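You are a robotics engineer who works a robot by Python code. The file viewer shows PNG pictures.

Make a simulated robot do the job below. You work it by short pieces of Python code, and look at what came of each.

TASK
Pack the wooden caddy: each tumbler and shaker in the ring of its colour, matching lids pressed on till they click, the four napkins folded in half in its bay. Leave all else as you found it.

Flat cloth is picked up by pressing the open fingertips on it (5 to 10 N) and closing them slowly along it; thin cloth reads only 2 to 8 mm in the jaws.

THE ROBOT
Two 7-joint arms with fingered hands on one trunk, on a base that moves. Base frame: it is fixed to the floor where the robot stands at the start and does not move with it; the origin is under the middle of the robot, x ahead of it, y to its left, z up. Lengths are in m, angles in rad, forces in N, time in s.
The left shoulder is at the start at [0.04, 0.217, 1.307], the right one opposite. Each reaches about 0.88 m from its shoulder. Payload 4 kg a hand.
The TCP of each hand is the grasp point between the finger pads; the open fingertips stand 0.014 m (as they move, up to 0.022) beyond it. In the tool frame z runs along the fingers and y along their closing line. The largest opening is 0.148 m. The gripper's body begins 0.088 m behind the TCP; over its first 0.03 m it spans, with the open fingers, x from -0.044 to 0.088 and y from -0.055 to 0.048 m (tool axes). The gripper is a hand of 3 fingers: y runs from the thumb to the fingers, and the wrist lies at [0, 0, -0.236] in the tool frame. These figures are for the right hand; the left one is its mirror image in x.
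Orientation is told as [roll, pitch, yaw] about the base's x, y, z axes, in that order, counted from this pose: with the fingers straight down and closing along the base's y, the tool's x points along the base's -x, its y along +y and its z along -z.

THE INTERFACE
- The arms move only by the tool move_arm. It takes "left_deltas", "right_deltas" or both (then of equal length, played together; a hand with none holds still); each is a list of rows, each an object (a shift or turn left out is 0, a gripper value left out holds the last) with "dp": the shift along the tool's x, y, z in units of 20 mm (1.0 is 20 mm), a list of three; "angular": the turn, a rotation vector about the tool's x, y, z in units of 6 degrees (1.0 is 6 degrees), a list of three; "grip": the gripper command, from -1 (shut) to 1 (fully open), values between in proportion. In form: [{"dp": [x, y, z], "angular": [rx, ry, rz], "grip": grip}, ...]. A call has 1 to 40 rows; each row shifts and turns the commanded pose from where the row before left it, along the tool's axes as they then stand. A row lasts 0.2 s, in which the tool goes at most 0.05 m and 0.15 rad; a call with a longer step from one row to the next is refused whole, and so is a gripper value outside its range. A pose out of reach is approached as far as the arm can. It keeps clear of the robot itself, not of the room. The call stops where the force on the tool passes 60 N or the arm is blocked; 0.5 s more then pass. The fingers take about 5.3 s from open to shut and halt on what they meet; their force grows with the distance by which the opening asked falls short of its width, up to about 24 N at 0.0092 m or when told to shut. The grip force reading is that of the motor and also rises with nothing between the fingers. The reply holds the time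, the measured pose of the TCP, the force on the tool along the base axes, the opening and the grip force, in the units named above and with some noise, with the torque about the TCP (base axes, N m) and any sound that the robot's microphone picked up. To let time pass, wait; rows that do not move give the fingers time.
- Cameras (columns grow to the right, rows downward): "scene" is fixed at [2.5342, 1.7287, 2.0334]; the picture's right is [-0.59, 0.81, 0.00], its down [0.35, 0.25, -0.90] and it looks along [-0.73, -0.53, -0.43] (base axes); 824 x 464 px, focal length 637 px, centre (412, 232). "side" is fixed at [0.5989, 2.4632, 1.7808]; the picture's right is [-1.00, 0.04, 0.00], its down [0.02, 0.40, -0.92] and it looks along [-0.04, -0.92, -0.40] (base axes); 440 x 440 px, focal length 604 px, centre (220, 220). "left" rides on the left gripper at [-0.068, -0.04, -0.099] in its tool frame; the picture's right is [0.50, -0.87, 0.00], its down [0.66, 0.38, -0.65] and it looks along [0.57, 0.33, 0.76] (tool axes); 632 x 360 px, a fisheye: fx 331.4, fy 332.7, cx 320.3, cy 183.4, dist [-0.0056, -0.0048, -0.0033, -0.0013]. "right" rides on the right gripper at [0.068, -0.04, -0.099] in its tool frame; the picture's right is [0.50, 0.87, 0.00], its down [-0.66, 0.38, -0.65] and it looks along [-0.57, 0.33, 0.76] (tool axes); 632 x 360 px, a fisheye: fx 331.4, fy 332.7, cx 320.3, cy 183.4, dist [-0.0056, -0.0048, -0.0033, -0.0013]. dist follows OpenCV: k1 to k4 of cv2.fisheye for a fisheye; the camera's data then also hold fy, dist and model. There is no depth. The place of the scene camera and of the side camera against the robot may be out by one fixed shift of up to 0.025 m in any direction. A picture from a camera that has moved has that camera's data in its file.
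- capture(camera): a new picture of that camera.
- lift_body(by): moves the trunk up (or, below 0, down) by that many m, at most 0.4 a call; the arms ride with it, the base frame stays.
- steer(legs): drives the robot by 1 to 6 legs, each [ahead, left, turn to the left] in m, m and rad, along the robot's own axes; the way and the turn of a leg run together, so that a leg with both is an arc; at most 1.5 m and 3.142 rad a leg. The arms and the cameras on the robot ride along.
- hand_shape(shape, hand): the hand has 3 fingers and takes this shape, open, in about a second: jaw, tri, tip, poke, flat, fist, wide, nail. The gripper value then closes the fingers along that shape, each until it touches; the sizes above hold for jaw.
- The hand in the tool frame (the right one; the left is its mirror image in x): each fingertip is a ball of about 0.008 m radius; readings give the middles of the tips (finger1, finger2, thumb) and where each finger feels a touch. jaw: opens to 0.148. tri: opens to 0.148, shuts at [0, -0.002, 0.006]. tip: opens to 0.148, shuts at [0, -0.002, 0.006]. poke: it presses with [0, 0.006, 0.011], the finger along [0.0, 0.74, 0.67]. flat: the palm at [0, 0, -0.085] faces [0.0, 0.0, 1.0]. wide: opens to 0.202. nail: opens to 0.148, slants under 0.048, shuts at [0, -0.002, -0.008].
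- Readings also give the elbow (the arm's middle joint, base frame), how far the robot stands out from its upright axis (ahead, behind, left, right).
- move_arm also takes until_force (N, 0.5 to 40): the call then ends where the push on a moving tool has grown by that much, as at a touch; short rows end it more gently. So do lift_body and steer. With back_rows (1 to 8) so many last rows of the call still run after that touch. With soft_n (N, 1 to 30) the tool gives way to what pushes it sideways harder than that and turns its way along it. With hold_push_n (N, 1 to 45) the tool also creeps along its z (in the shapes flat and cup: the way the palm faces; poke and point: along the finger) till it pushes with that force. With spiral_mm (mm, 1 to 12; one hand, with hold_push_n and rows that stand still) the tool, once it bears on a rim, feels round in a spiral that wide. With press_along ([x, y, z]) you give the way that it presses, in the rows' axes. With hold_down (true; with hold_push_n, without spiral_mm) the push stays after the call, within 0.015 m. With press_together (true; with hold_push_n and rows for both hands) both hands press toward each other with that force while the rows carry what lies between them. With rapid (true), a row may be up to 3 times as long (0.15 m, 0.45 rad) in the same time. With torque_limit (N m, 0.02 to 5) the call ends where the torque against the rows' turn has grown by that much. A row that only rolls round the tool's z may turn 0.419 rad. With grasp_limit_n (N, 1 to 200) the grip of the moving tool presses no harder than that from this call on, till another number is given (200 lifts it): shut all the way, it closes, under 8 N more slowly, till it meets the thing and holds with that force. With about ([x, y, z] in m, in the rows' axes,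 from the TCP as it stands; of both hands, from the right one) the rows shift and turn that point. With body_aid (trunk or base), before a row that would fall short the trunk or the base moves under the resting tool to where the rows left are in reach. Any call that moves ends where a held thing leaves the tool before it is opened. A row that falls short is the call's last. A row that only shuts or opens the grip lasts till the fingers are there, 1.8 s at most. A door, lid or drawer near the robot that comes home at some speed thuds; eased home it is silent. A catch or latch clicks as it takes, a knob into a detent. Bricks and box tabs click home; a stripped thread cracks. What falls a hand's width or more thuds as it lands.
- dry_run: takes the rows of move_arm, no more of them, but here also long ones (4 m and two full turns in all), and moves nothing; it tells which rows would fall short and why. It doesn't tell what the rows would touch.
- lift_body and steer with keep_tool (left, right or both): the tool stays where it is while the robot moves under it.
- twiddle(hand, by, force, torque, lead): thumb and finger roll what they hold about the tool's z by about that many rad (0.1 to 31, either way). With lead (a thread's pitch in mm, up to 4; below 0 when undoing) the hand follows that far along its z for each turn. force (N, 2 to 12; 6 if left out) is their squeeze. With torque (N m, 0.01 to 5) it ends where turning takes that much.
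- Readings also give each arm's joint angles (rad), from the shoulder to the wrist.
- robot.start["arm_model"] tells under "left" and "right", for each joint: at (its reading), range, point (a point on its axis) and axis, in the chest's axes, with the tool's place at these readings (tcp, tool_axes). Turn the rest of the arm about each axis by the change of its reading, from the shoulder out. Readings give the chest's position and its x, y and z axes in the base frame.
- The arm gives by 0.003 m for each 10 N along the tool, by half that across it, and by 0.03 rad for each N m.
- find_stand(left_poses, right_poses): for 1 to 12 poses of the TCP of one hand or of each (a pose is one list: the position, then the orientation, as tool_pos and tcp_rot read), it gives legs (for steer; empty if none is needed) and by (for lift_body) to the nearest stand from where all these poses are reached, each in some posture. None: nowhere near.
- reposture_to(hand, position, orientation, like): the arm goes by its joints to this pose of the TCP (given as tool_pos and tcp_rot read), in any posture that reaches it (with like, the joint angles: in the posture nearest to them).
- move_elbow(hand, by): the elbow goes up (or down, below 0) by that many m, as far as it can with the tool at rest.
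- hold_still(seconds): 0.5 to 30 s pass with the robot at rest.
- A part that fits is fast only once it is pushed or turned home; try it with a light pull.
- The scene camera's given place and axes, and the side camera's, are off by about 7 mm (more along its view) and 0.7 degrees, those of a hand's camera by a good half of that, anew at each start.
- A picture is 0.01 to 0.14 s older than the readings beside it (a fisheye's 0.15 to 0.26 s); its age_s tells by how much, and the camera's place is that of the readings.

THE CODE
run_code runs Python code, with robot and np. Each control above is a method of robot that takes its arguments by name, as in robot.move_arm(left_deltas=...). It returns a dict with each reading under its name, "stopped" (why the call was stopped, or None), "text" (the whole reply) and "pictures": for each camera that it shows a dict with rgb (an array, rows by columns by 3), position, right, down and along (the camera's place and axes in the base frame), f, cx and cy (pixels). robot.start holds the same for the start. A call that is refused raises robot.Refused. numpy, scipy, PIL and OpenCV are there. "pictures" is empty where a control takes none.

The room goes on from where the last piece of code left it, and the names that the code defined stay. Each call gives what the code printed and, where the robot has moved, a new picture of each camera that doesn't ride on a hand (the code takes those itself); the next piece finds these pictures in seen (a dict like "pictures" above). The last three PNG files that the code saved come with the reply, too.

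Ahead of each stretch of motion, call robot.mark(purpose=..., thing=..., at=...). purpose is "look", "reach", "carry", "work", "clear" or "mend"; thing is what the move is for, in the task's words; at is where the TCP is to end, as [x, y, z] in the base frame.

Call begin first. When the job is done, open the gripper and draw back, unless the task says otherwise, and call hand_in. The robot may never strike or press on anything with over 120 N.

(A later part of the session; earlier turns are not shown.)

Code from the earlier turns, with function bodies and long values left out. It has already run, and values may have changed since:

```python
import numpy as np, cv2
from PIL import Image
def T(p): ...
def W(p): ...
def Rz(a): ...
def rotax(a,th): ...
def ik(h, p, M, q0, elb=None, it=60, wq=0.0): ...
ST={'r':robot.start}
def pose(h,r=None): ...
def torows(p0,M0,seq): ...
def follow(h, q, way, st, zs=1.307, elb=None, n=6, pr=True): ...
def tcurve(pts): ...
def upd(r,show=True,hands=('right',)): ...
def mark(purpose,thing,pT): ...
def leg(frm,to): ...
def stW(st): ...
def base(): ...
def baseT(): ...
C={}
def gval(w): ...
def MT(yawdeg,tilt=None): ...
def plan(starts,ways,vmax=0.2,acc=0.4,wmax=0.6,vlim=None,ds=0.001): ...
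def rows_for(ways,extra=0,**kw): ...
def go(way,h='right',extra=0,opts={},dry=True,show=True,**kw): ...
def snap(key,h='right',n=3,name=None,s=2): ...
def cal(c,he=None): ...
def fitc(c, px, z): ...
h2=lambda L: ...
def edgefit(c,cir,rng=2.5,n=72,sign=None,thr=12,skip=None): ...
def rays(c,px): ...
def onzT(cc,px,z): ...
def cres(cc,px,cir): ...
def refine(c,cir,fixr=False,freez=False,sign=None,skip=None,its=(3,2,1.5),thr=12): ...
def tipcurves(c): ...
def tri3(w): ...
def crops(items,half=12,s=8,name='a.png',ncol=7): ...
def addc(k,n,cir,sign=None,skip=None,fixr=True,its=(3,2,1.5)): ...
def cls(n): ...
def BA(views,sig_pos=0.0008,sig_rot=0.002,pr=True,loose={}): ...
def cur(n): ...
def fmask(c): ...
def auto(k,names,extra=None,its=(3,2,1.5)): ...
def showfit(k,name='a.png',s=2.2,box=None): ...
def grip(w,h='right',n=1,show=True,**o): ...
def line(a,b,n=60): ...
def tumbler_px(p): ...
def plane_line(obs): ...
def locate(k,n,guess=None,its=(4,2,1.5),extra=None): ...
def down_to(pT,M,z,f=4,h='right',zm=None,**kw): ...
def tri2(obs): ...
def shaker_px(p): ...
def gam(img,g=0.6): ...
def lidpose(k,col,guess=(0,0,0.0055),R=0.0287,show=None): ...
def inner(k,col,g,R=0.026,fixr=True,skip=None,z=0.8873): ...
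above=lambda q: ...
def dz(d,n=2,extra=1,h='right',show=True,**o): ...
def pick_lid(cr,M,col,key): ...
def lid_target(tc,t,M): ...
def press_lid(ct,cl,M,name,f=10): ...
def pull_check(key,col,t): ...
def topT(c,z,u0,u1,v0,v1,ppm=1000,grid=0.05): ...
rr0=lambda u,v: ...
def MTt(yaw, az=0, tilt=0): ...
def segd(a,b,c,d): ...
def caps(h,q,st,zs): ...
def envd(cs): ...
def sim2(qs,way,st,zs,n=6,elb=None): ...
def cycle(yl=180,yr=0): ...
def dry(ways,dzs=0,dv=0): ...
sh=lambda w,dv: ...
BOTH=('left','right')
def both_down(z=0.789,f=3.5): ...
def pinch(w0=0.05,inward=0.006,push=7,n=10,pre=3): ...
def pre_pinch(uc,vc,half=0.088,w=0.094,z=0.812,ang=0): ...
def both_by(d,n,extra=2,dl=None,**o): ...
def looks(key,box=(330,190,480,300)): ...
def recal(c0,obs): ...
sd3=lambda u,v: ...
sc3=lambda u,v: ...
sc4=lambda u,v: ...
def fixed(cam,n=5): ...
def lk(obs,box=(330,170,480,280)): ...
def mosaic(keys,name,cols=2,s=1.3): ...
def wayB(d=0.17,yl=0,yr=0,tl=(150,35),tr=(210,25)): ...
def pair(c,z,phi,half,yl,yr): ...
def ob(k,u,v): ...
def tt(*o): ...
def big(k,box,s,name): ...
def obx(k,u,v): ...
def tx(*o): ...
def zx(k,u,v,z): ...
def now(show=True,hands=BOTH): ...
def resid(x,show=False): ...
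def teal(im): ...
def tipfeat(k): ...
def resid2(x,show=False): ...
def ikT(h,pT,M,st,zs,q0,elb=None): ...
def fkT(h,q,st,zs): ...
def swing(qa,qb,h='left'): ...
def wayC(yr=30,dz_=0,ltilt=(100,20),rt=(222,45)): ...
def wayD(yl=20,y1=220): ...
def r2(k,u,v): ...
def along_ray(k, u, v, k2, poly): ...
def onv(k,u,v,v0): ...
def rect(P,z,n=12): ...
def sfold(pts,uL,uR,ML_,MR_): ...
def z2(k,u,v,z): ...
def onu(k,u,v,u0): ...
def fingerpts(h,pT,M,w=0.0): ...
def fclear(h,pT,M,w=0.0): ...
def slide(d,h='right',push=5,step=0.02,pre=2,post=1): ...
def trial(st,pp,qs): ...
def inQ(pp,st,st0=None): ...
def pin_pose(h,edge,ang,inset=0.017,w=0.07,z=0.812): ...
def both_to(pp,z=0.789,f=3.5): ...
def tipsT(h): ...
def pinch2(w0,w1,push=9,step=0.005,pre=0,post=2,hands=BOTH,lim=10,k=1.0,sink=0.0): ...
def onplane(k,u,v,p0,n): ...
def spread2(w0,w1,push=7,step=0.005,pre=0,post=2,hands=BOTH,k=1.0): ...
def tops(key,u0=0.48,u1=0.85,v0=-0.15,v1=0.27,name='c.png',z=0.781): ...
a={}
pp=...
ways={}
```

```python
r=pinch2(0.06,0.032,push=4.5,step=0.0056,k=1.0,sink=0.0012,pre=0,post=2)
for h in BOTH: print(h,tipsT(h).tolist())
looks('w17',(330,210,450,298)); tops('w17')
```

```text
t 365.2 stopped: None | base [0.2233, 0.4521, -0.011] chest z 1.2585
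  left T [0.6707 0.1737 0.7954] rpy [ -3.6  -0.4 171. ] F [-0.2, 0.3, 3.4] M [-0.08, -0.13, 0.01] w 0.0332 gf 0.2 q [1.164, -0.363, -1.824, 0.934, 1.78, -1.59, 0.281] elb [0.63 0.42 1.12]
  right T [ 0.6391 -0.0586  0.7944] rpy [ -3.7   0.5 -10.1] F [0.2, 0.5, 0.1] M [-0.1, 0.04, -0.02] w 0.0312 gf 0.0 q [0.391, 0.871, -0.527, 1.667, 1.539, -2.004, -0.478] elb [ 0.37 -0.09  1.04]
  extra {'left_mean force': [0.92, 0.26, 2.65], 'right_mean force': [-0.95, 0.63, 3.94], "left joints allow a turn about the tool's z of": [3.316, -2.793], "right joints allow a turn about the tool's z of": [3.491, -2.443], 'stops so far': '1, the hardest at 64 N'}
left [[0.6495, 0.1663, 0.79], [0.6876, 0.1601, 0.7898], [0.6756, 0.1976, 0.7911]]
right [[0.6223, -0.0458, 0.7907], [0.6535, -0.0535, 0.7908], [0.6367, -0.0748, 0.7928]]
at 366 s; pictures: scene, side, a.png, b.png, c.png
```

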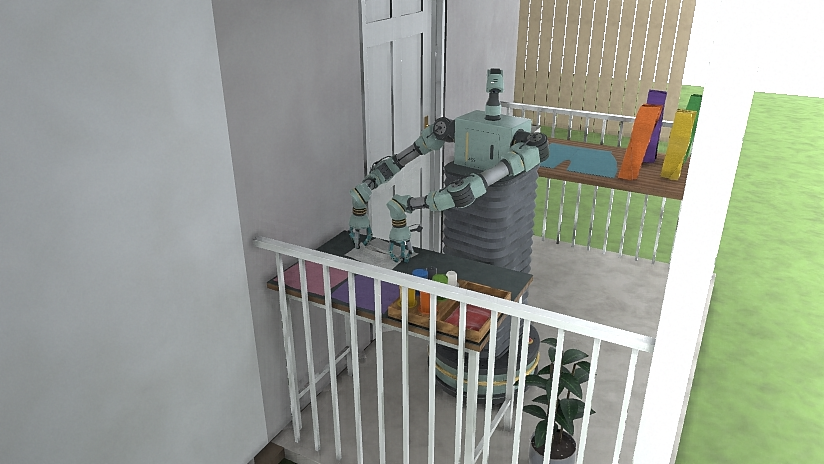

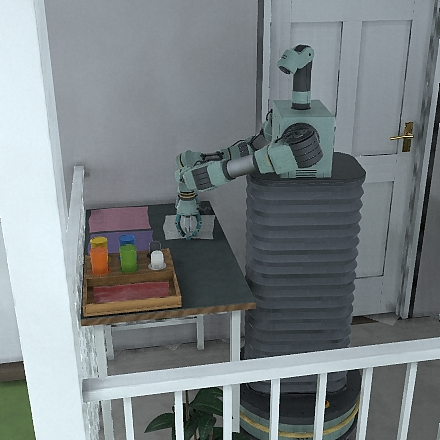

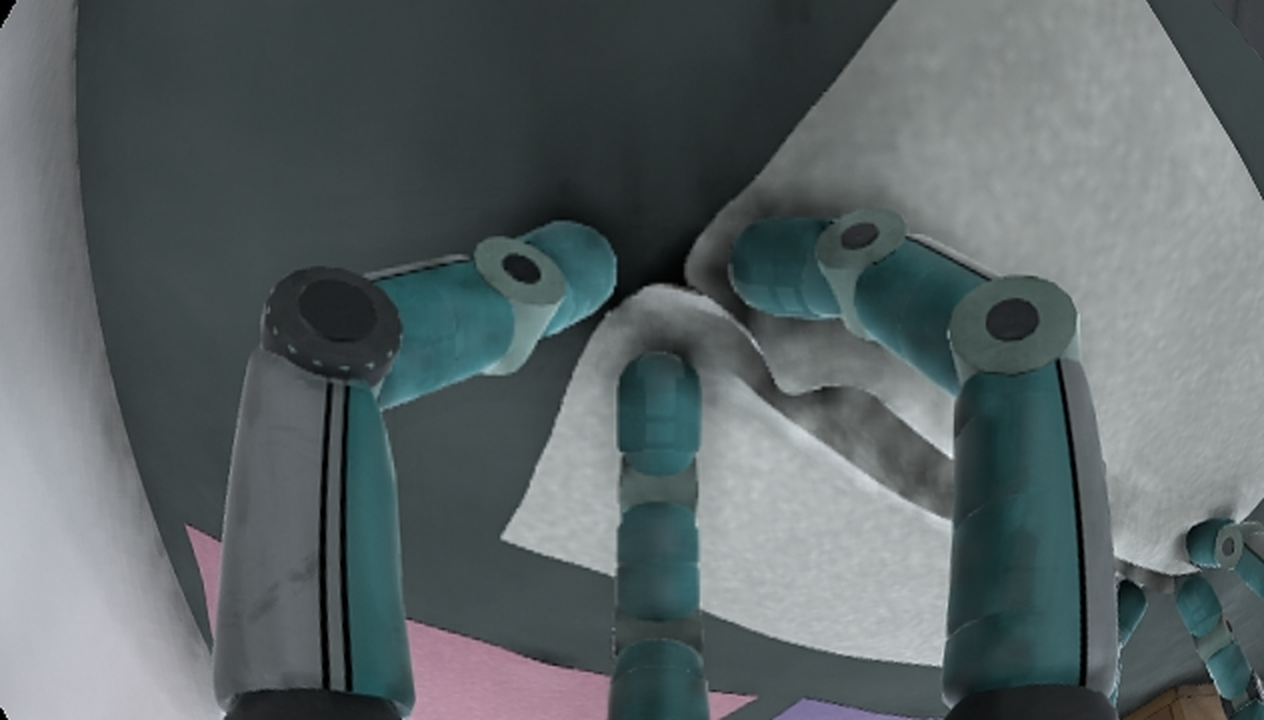

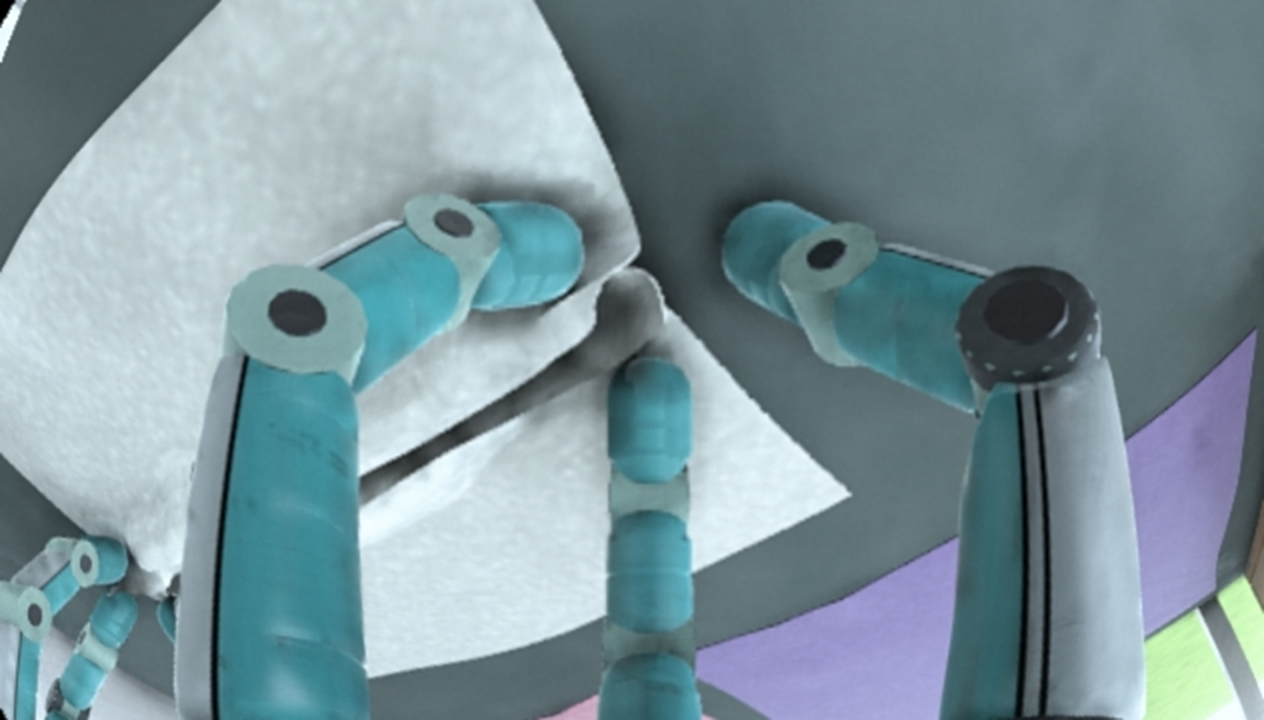

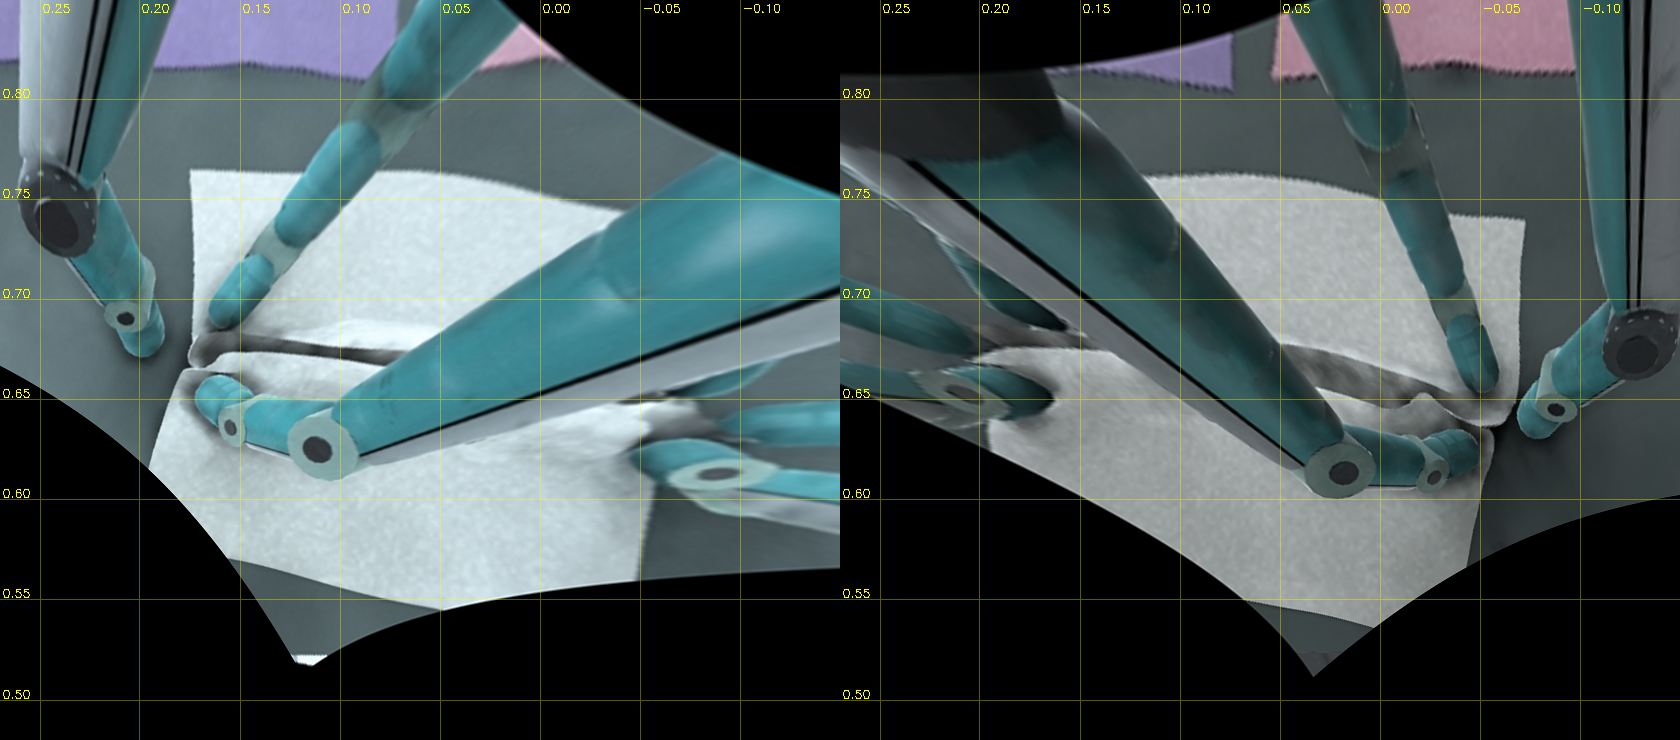

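```python
pl=T(pose('left')[0]); pr=T(pose('right')[0])
mark('reach','white napkin',(0.664,0.160,0.7975))
r=go({'left':[(pl+[0,0,0.0045],None,0.036),((0.671,0.160,0.7995),MT(141),0.036)],
      'right':[(pr+[0,0,0.012],None),((0.636,-0.04,0.84),MT(20),0.065)]},vmax=0.08,wmax=0.6,extra=2)
for h in BOTH: print(h,tipsT(h).tolist())
looks('w18',(330,210,450,298))
```

```text
rows 8
t 367.3 stopped: None | base [0.2234, 0.4521, -0.013] chest z 1.2586
  left T [0.671  0.1603 0.7986] rpy [ -0.1   0.1 140.9] F [-0.2, 0.0, -0.1] M [-0.01, -0.05, 0.01] w 0.0368 gf 0.0 q [1.141, -0.349, -1.763, 0.955, 1.712, -1.566, -0.257] elb [0.63 0.43 1.11]
  right T [ 0.6357 -0.0405  0.8409] rpy [ 0.  -0.1 19.9] F [-0.7, 0.5, -0.2] M [-0.09, -0.1, -0.04] w 0.0652 gf 0.0 q [0.419, 0.939, -0.51, 1.798, 1.714, -2.077, -0.88] elb [ 0.36 -0.11  1.06]
  extra {'left_mean force': [-0.11, -0.05, 0.05], 'right_mean force': [-0.23, 0.68, -0.28], "left joints allow a turn about the tool's z of": [2.618, -3.316], "right joints allow a turn about the tool's z of": [3.84, -2.094], 'stops so far': '1, the hardest at 64 N'}
left [[0.6457, 0.1652, 0.7924], [0.6805, 0.1356, 0.7921], [0.6876, 0.18, 0.7923]]
right [[0.5961, -0.0332, 0.8348], [0.6618, -0.0094, 0.8347], [0.6484, -0.0777, 0.8344]]
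at 367 s; pictures: scene, side, a.png, b.png, c.png
```

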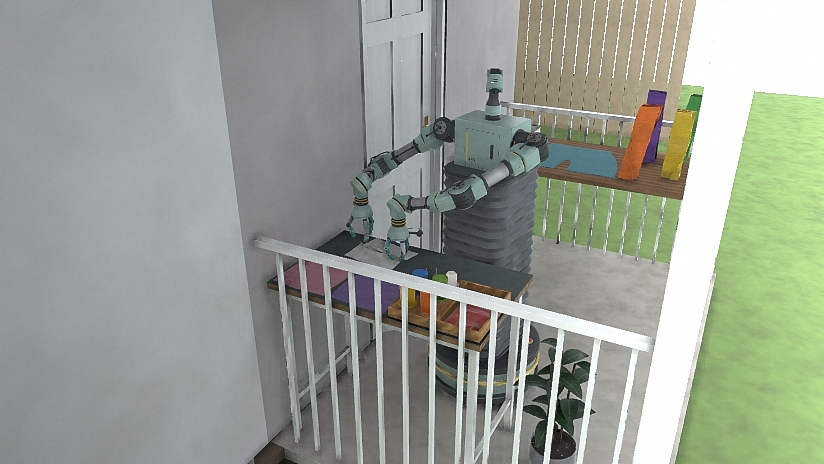

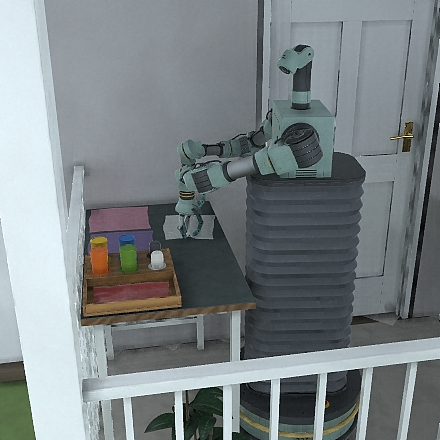

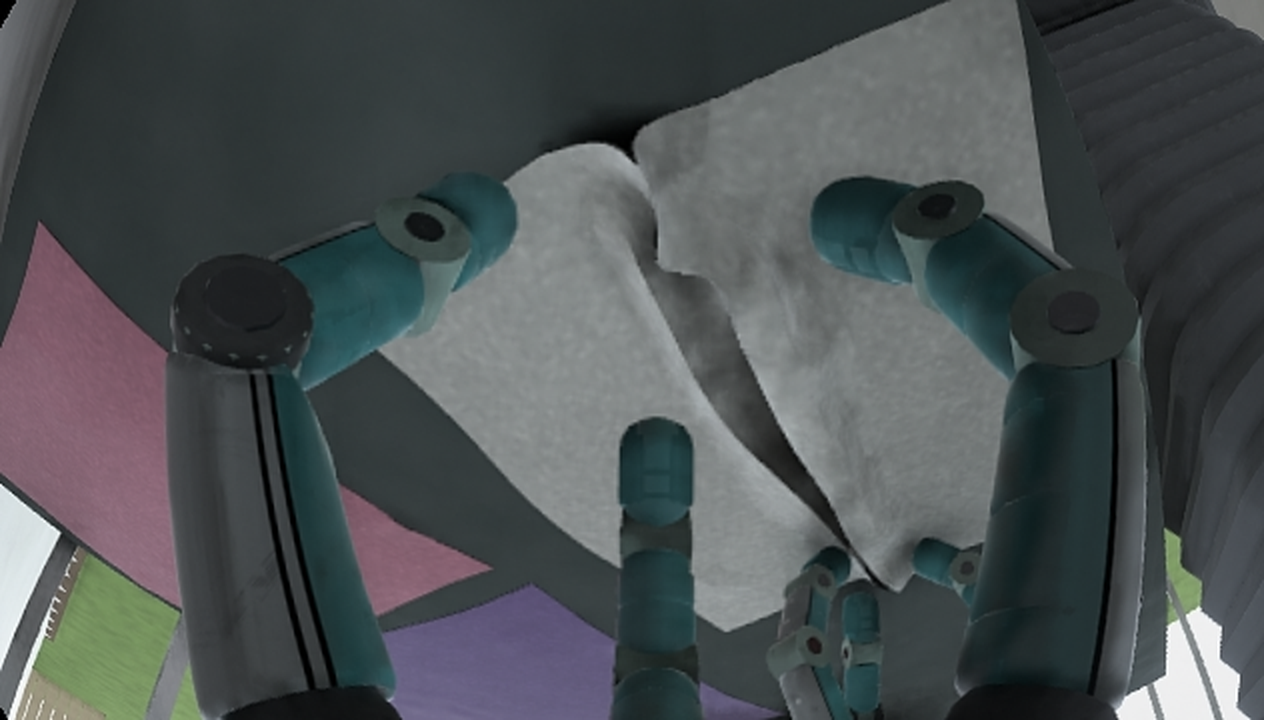

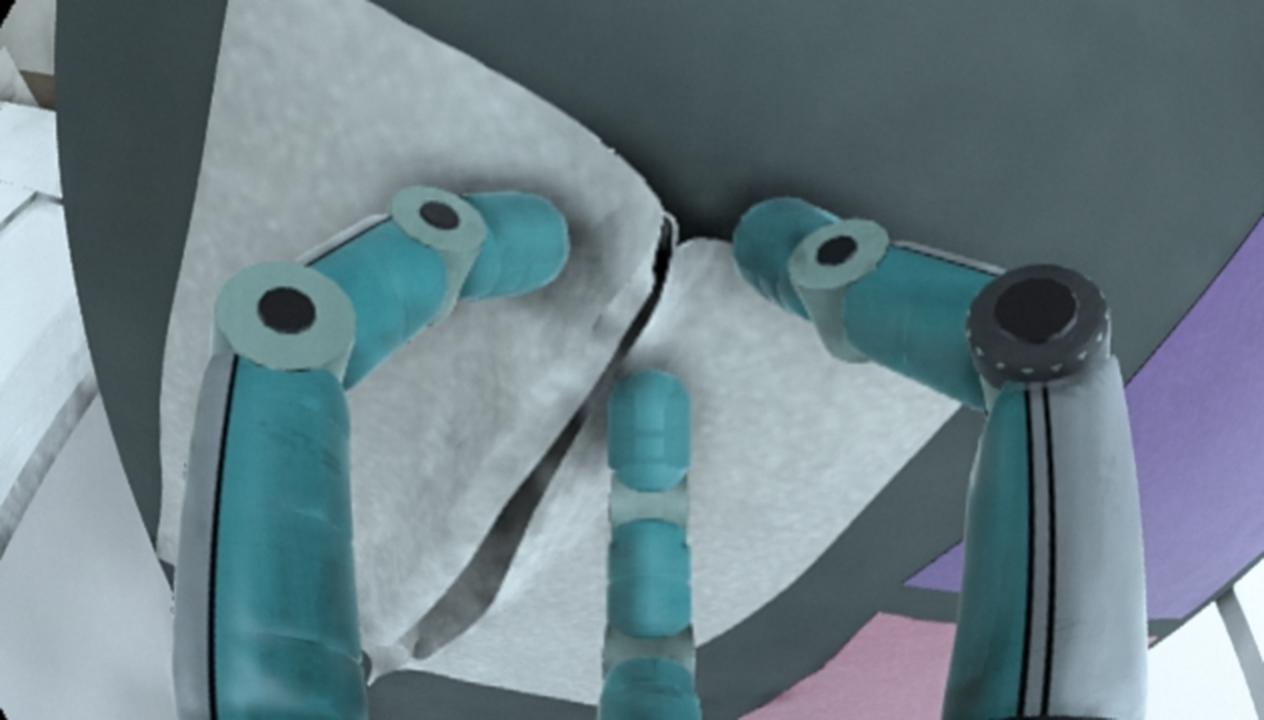

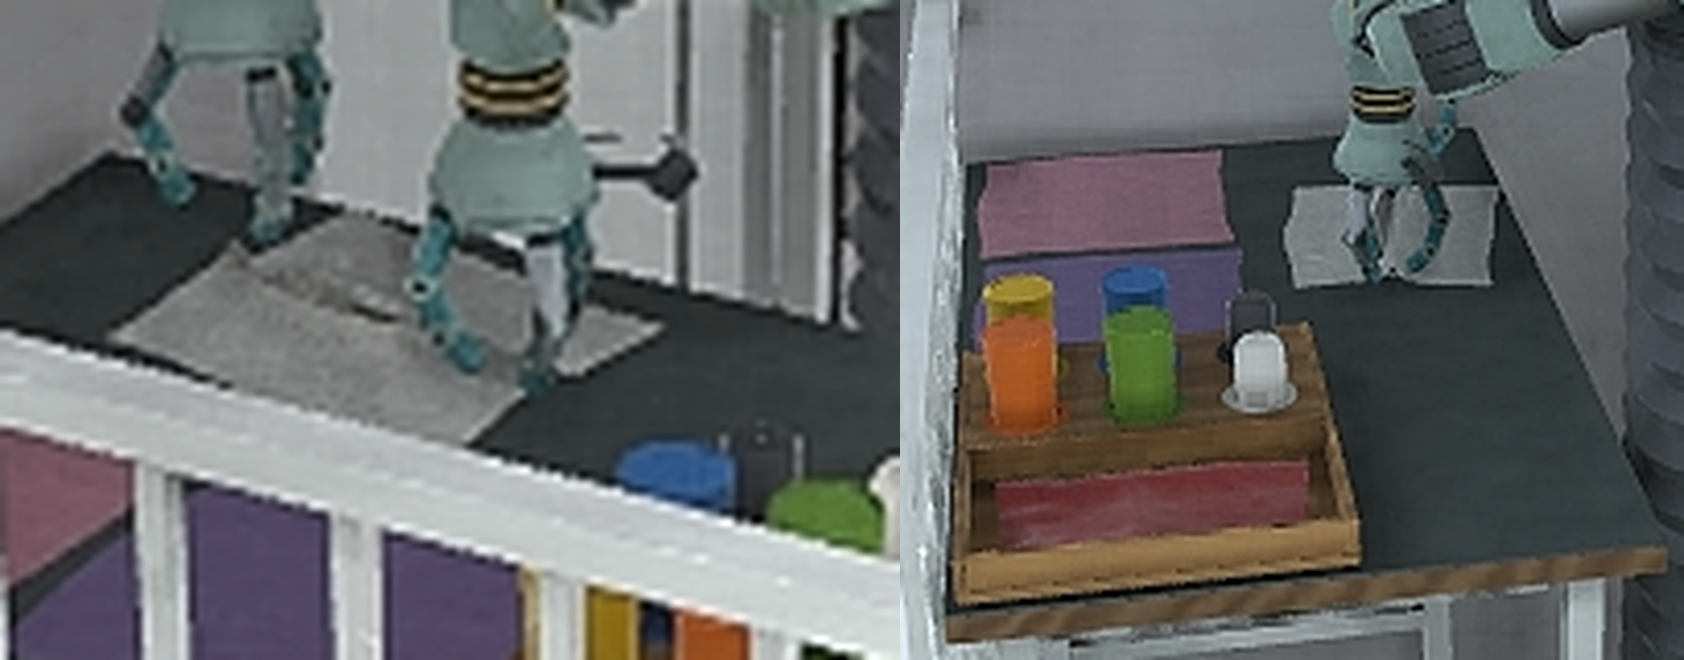

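```python
big('w18r',(390,250,500,330),10,'a.png'); big('w18l',(260,70,400,210),7,'b.png')
print(tx(('w18r',(897/2-390)*10,(592/2-250)*10),('w18l',(664/2-260)*7,(212/2-70)*7)))
C['w18d_']=C['w18d']; big('w18d_',(165,215,215,250),22,'c.png')
try:
    import mujoco; print('mujoco here')
except Exception as e: print(e)
```

```text
([0.667, 0.18, 0.793], 0.4)
mujoco here
at 367 s; pictures: a.png, b.png, c.png
```

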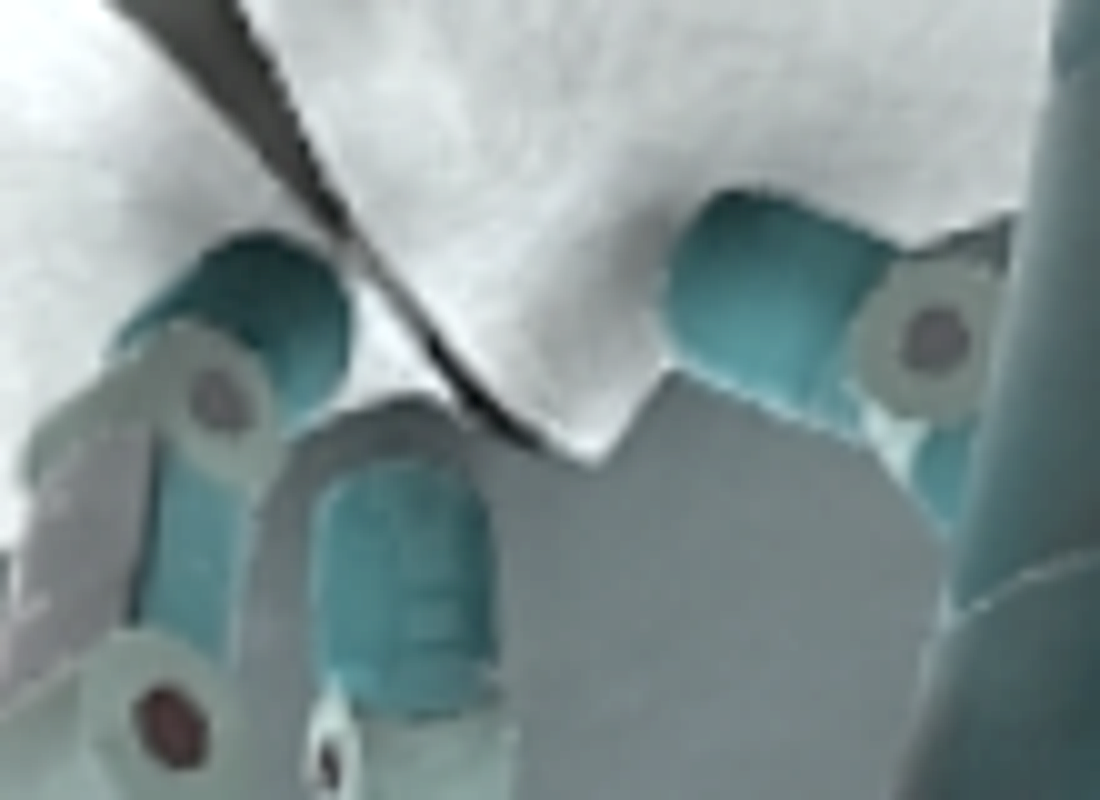

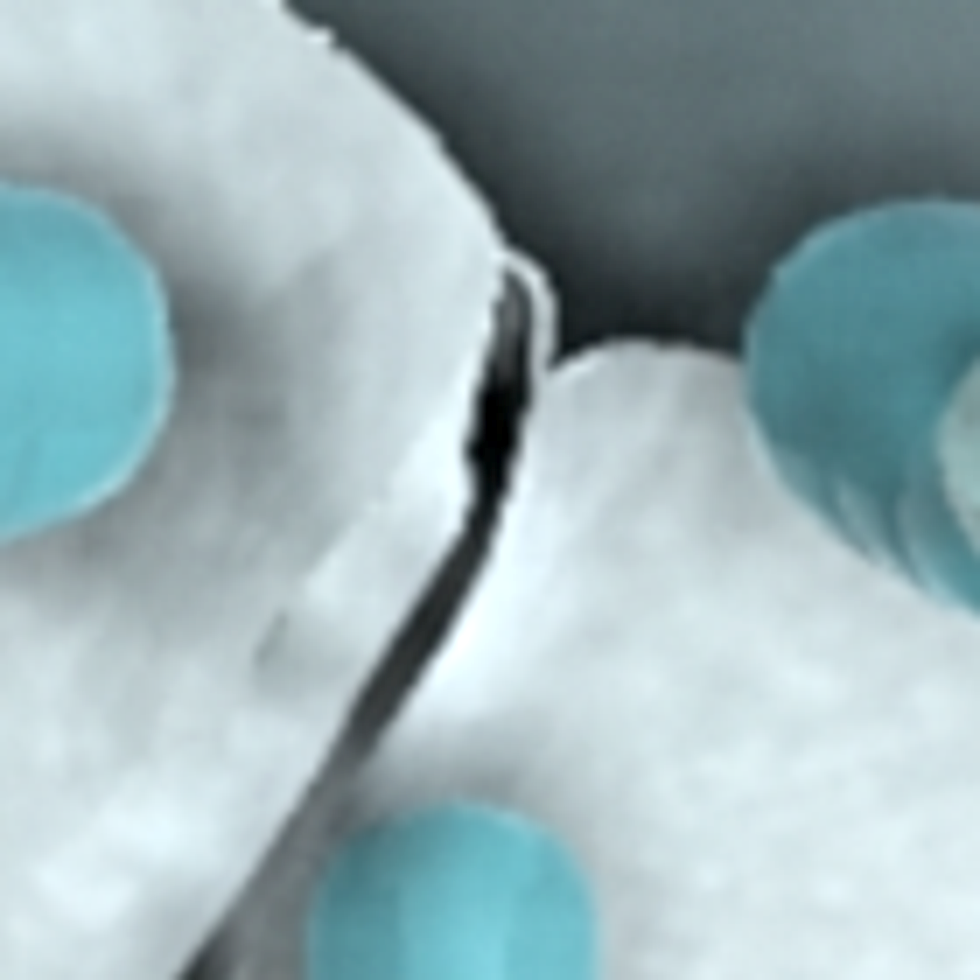

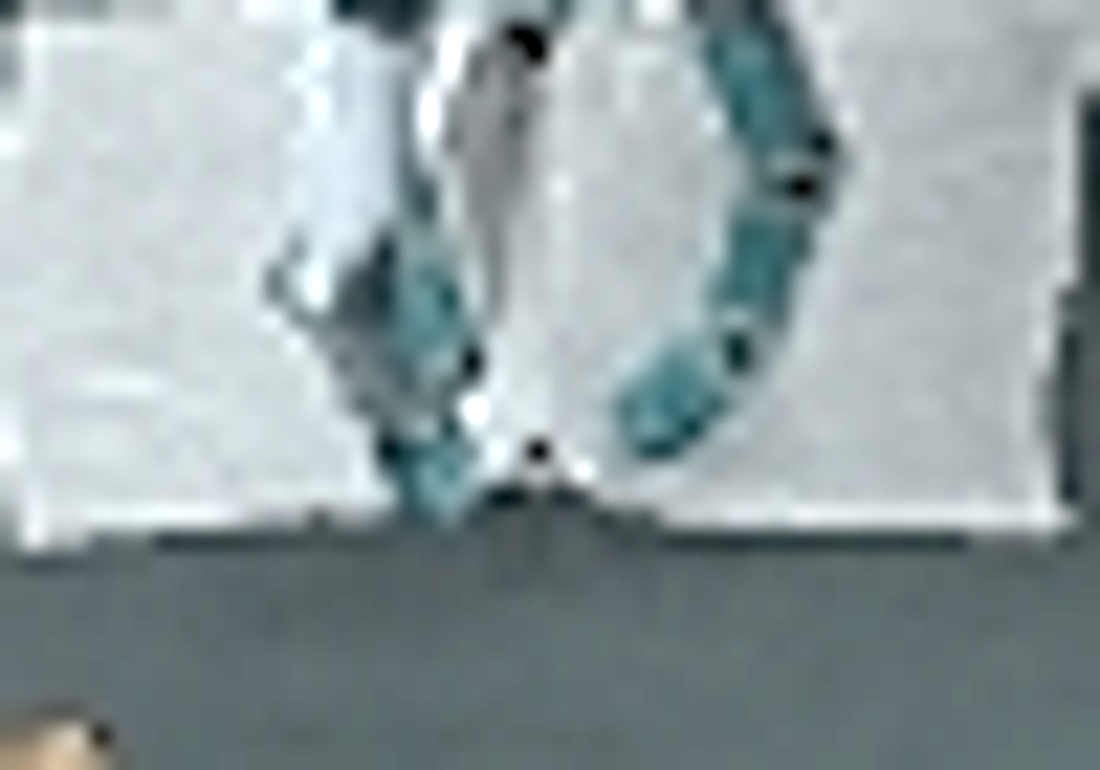

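```python
pp={'left':pin_pose('left',(0.671,0.181),-10,inset=0.018,w=0.072,z=0.806),'right':pin_pose('right',(0.634,-0.0595),-10,inset=0.018,w=0.076,z=0.806)}
print({h:np.round(pp[h][0],4) for h in pp})
mark('mend','white napkin',(*pp['right'][0][:2],0.797))
pl=T(pose('left')[0]); pr=T(pose('right')[0])
r=go({'left':[(pl+[0,0,0.02],None,0.072),(pp['left'][0]+[0,0,0.008],pp['left'][1],0.072)],
      'right':[(pr+(pp['right'][0]-pr)*0.3,None,0.076),(pp['right'][0]+[0,0,0.008],pp['right'][1],0.076)]},vmax=0.05,wmax=0.6,extra=2)
for h in BOTH: print(h,tipsT(h).tolist())
looks('w19',(330,210,450,298)); tops('w19')
```

```text
{'left': array([0.6717, 0.1849, 0.806 ]), 'right': array([ 0.6331, -0.0644,  0.806 ])}
rows 10
t 369.7 stopped: None | base [0.2234, 0.4521, -0.013] chest z 1.2587
  left T [0.672  0.1854 0.8137] rpy [ -3.5  -0.1 170. ] F [-0.3, -0.5, 0.0] M [0.08, -0.09, 0.01] w 0.0712 gf 0.1 q [1.204, -0.305, -1.805, 1.066, 1.792, -1.63, 0.342] elb [0.65 0.44 1.13]
  right T [ 0.6335 -0.0638  0.8134] rpy [ -3.5  -0.1 -10.1] F [0.1, 1.4, 0.2] M [-0.27, 0.03, -0.02] w 0.0756 gf 0.1 q [0.382, 0.915, -0.506, 1.723, 1.59, -2.028, -0.447] elb [ 0.36 -0.1   1.05]
  extra {'left_mean force': [-0.12, -0.28, -0.03], 'right_mean force': [0.12, 1.17, 0.39], "left joints allow a turn about the tool's z of": [3.316, -2.793], "right joints allow a turn about the tool's z of": [3.316, -2.443], 'stops so far': '1, the hardest at 64 N'}
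left [[0.6313, 0.1708, 0.8063], [0.706, 0.1569, 0.8066], [0.6804, 0.2287, 0.8111]]
right [[0.5983, -0.0341, 0.806], [0.6767, -0.0482, 0.8062], [0.6256, -0.1094, 0.8097]]
at 370 s; pictures: scene, side, a.png, b.png, c.png
```

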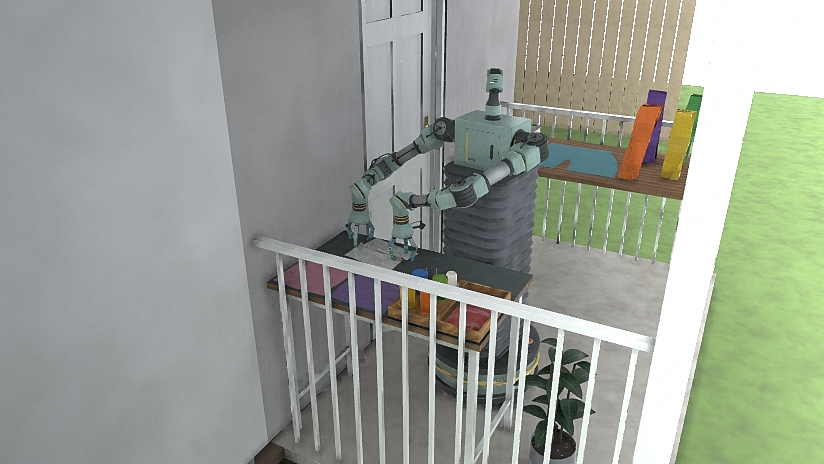

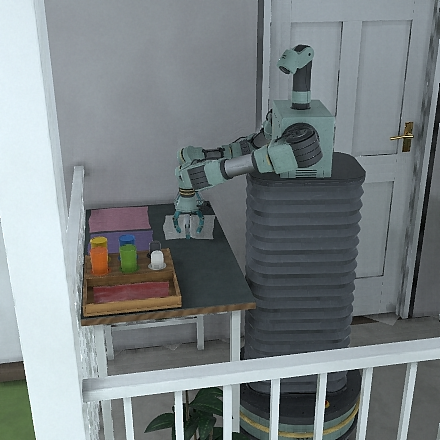

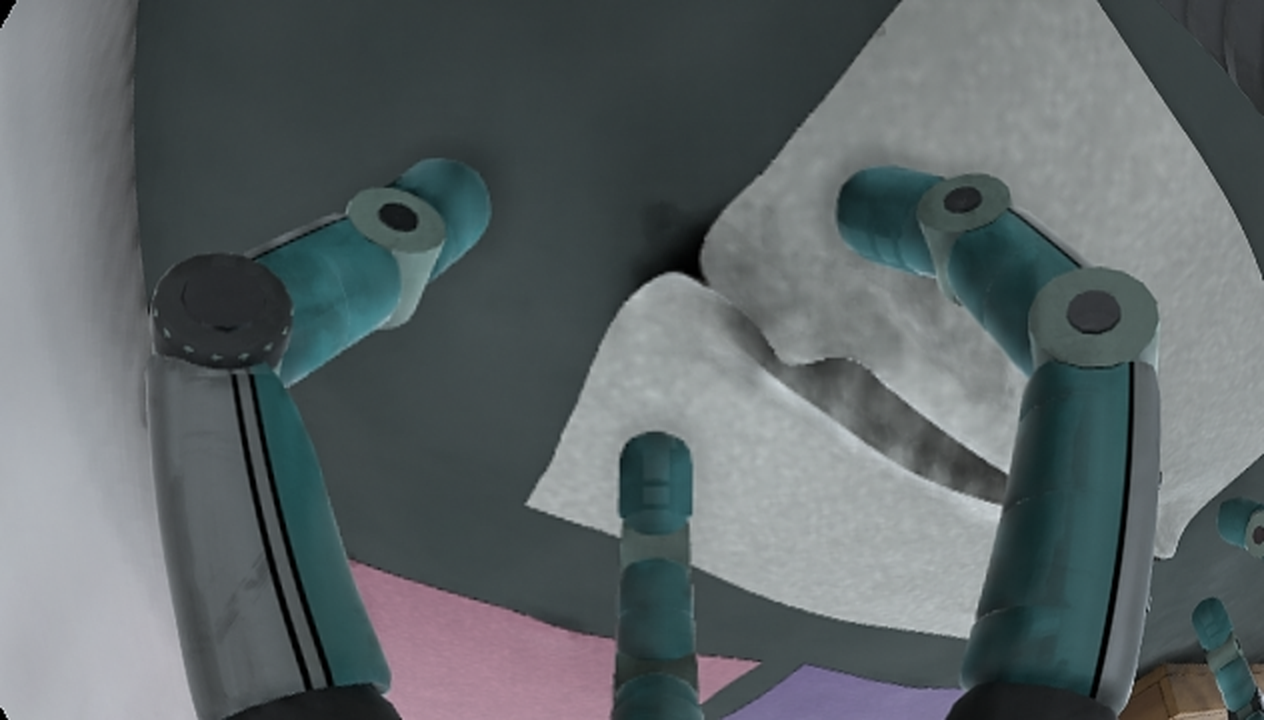

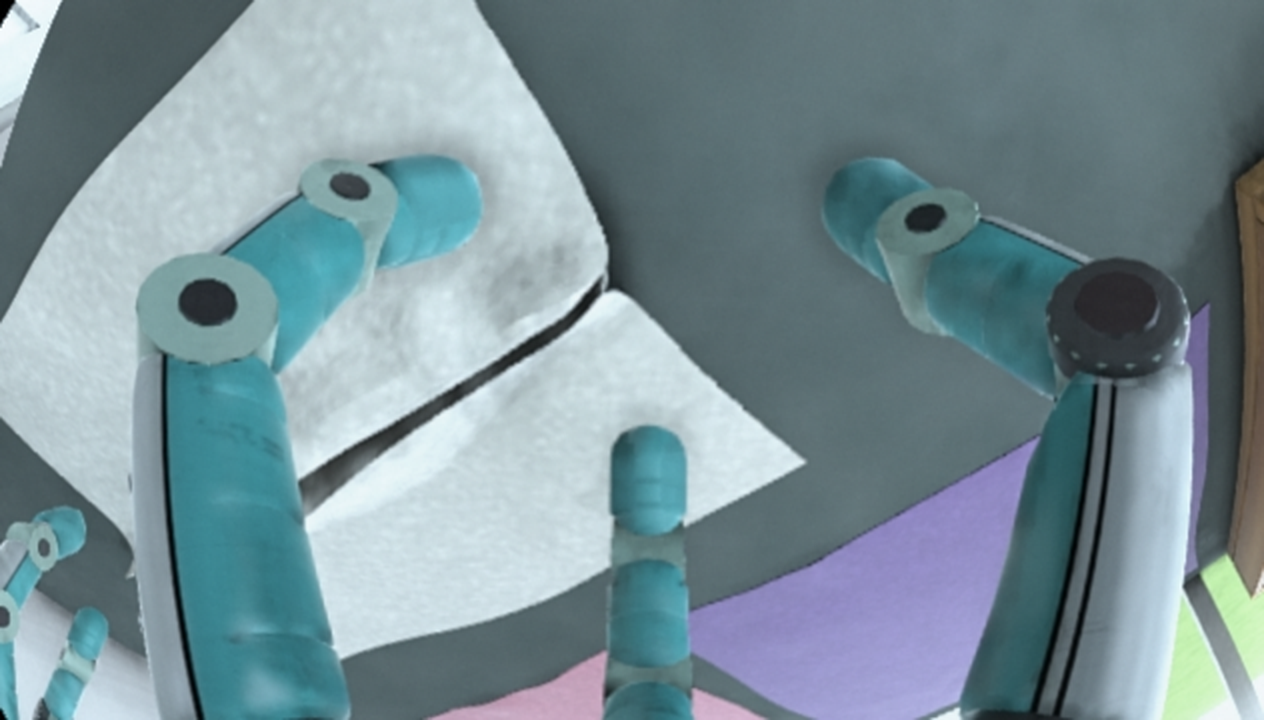

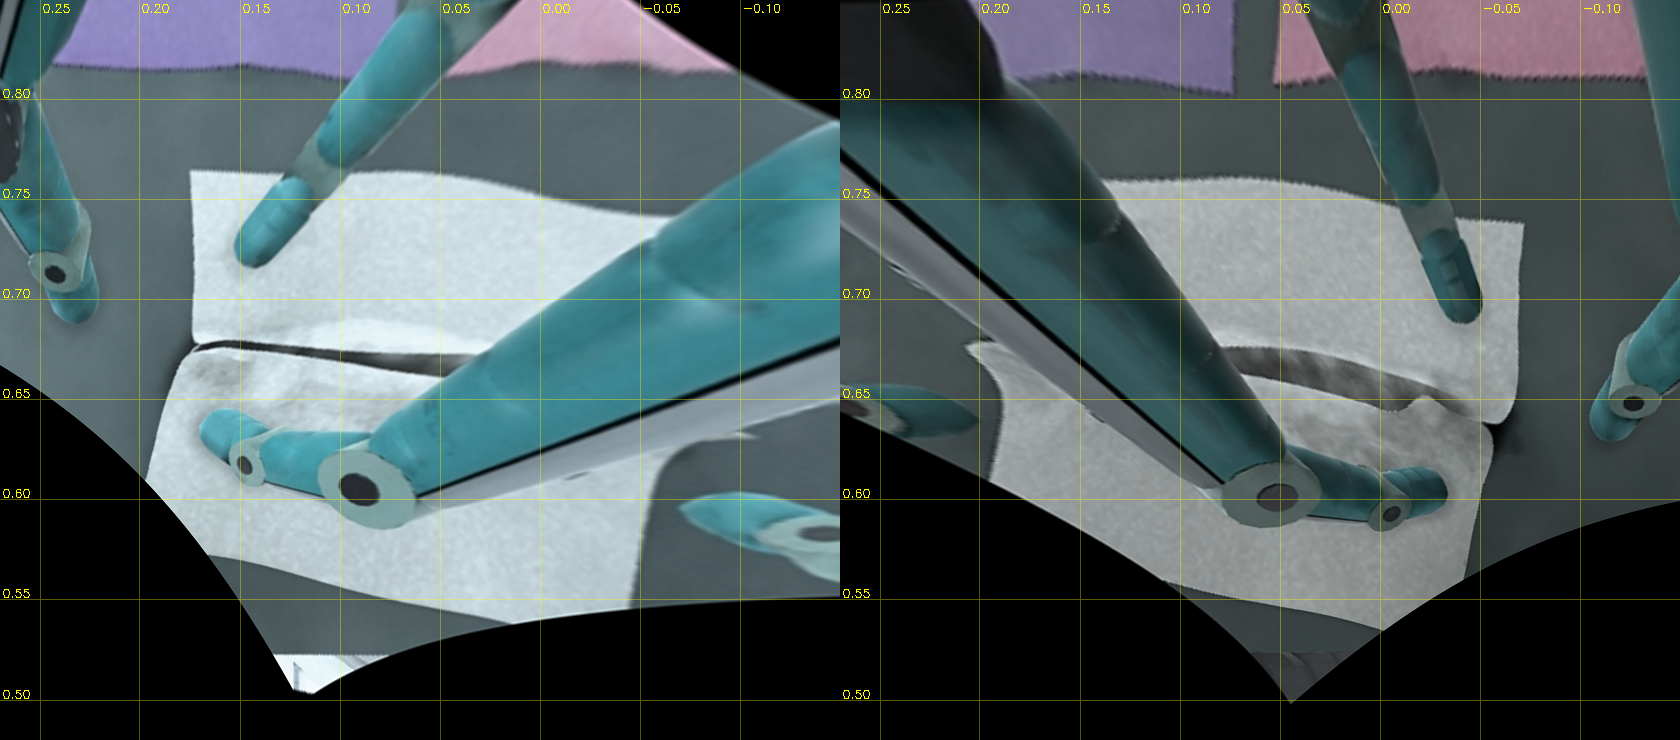

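```python
def stroke(spec,n,post=2,**o):
    # spec: {h:(w0,w1,shift along the finger pair (+ = far),sink,k)}; plain rows at a fixed height
    a={}
    for h,(w0,w1,sh,sink,k) in spec.items():
        M=pose(h)[1]; e=M[:,1]*[1,1,0]; e/=np.linalg.norm(e); f=M[:,0]*[1,1,0]*(-1 if h=='right' else 1); f/=np.linalg.norm(f)
        d=M.T@(e*k*(w0-w1)/4+f*sh+np.array([0,0,-sink]))/n/0.02
        a[h+'_deltas']=[{'dp':[float(x) for x in d],'grip':gval(w0+(w1-w0)*(i+1)/n)} for i in range(n)]+[{}]*post
    return upd(robot.move_arm(**a,**o),True,tuple(spec))
def press2(f,n=6,hands=BOTH):
    return upd(robot.move_arm(**{h+'_deltas':[{}]*n for h in hands},hold_push_n=f),True,hands)
mark('mend','white napkin',(0.655,-0.08,0.797))
r=both_down(0.79,3.0); r=press2(9)
for h in BOTH: print(h,tipsT(h).tolist())
r=stroke({'left':(0.072,0.148,0.0,0.0,1.0),'right':(0.076,0.134,0.023,0.0,1.0)},14,post=3)
for h in BOTH: print(h,tipsT(h).tolist())
looks('w20',(330,210,450,298)); tops('w20')
```

```text
rows 5
t 371.3 stopped: stopped in row 5 (left hand): the force on the tool changed by as much as was asked; the commanded pose now lies on the row's line, as far along as the tool got | base [0.2234, 0.4521, -0.013] chest z 1.2586
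  left T [0.6718 0.1852 0.7973] rpy [ -3.4  -0.1 169.9] F [-0.4, -0.2, 0.9] M [0.04, -0.04, 0.01] w 0.0716 gf 0.1 q [1.168, -0.314, -1.81, 1.019, 1.758, -1.604, 0.304] elb [0.64 0.44 1.12]
  right T [ 0.6334 -0.064   0.7973] rpy [ -3.5   0.  -10. ] F [-0.5, 1.2, 0.5] M [-0.24, -0.11, -0.01] w 0.076 gf 0.1 q [0.365, 0.892, -0.504, 1.686, 1.541, -1.986, -0.492] elb [ 0.36 -0.09  1.04]
  extra {"left joints allow a turn about the tool's z of": [3.316, -2.793], "right joints allow a turn about the tool's z of": [3.491, -2.443], 'stops so far': '1, the hardest at 64 N', 'stopped in row 5 (left hand)': "the force on the tool changed by as much as was asked; the commanded pose now lies on the row's line, as far along as the tool got"}
t 373.1 stopped: None | base [0.2234, 0.4521, -0.011] chest z 1.2587
  left T [0.6719 0.185  0.7966] rpy [ -3.1   0.2 169.9] F [-0.8, 1.7, 9.6] M [-0.13, -0.1, -0.02] w 0.072 gf 0.1 q [1.164, -0.314, -1.81, 1.016, 1.749, -1.597, 0.3] elb [0.64 0.44 1.12]
  right T [ 0.6338 -0.0641  0.7967] rpy [ -3.2   0.  -10.1] F [-1.0, 0.7, 9.5] M [0.05, 0.03, -0.02] w 0.076 gf 0.1 q [0.368, 0.89, -0.504, 1.674, 1.539, -1.979, -0.504] elb [ 0.36 -0.09  1.04]
  extra {'left_mean force': [-0.66, 1.01, 7.46], 'right_mean force': [-0.87, 1.12, 7.89], 'right_touch': [None, [-0.0388, 0.0266, 0.0149], None], "left joints allow a turn about the tool's z of": [3.316, -2.793], "right joints allow a turn about the tool's z of": [3.491, -2.443], 'stops so far': '1, the hardest at 64 N'}
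left [[0.6312, 0.1704, 0.7891], [0.7055, 0.1582, 0.7896], [0.6803, 0.2282, 0.7937]]
right [[0.5986, -0.0343, 0.7895], [0.6766, -0.0477, 0.7887], [0.6259, -0.1097, 0.7928]]
t 377.0 stopped: None | base [0.2234, 0.4521, -0.013] chest z 1.2587
  left T [0.673  0.2035 0.7952] rpy [ -3.1   0.  169.9] F [-3.6, -0.6, 6.0] M [-0.17, -0.1, -0.13] w 0.1476 gf 0.0 q [1.173, -0.253, -1.817, 1.112, 1.742, -1.595, 0.335] elb [0.65 0.46 1.12]
  right T [ 0.6529 -0.0814  0.7955] rpy [-3.  -0.1 -9.9] F [-0.3, 1.1, 7.2] M [0.02, 0.11, 0.06] w 0.1344 gf 0.0 q [0.424, 0.862, -0.501, 1.564, 1.527, -1.967, -0.593] elb [ 0.38 -0.09  1.04]
  extra {'left_mean force': [-3.99, -0.2, 6.97], 'right_mean force': [-0.08, 0.73, 6.89], "left joints allow a turn about the tool's z of": [3.316, -2.793], "right joints allow a turn about the tool's z of": [4.887, -2.269], 'stops so far': '1, the hardest at 64 N'}
left [[0.5955, 0.1754, 0.7878], [0.739, 0.15, 0.7888], [0.6881, 0.2855, 0.7942]]
right [[0.5931, -0.0329, 0.7877], [0.7247, -0.0556, 0.7893], [0.6398, -0.1556, 0.7939]]
at 377 s; pictures: scene, side, a.png, b.png, c.png
```

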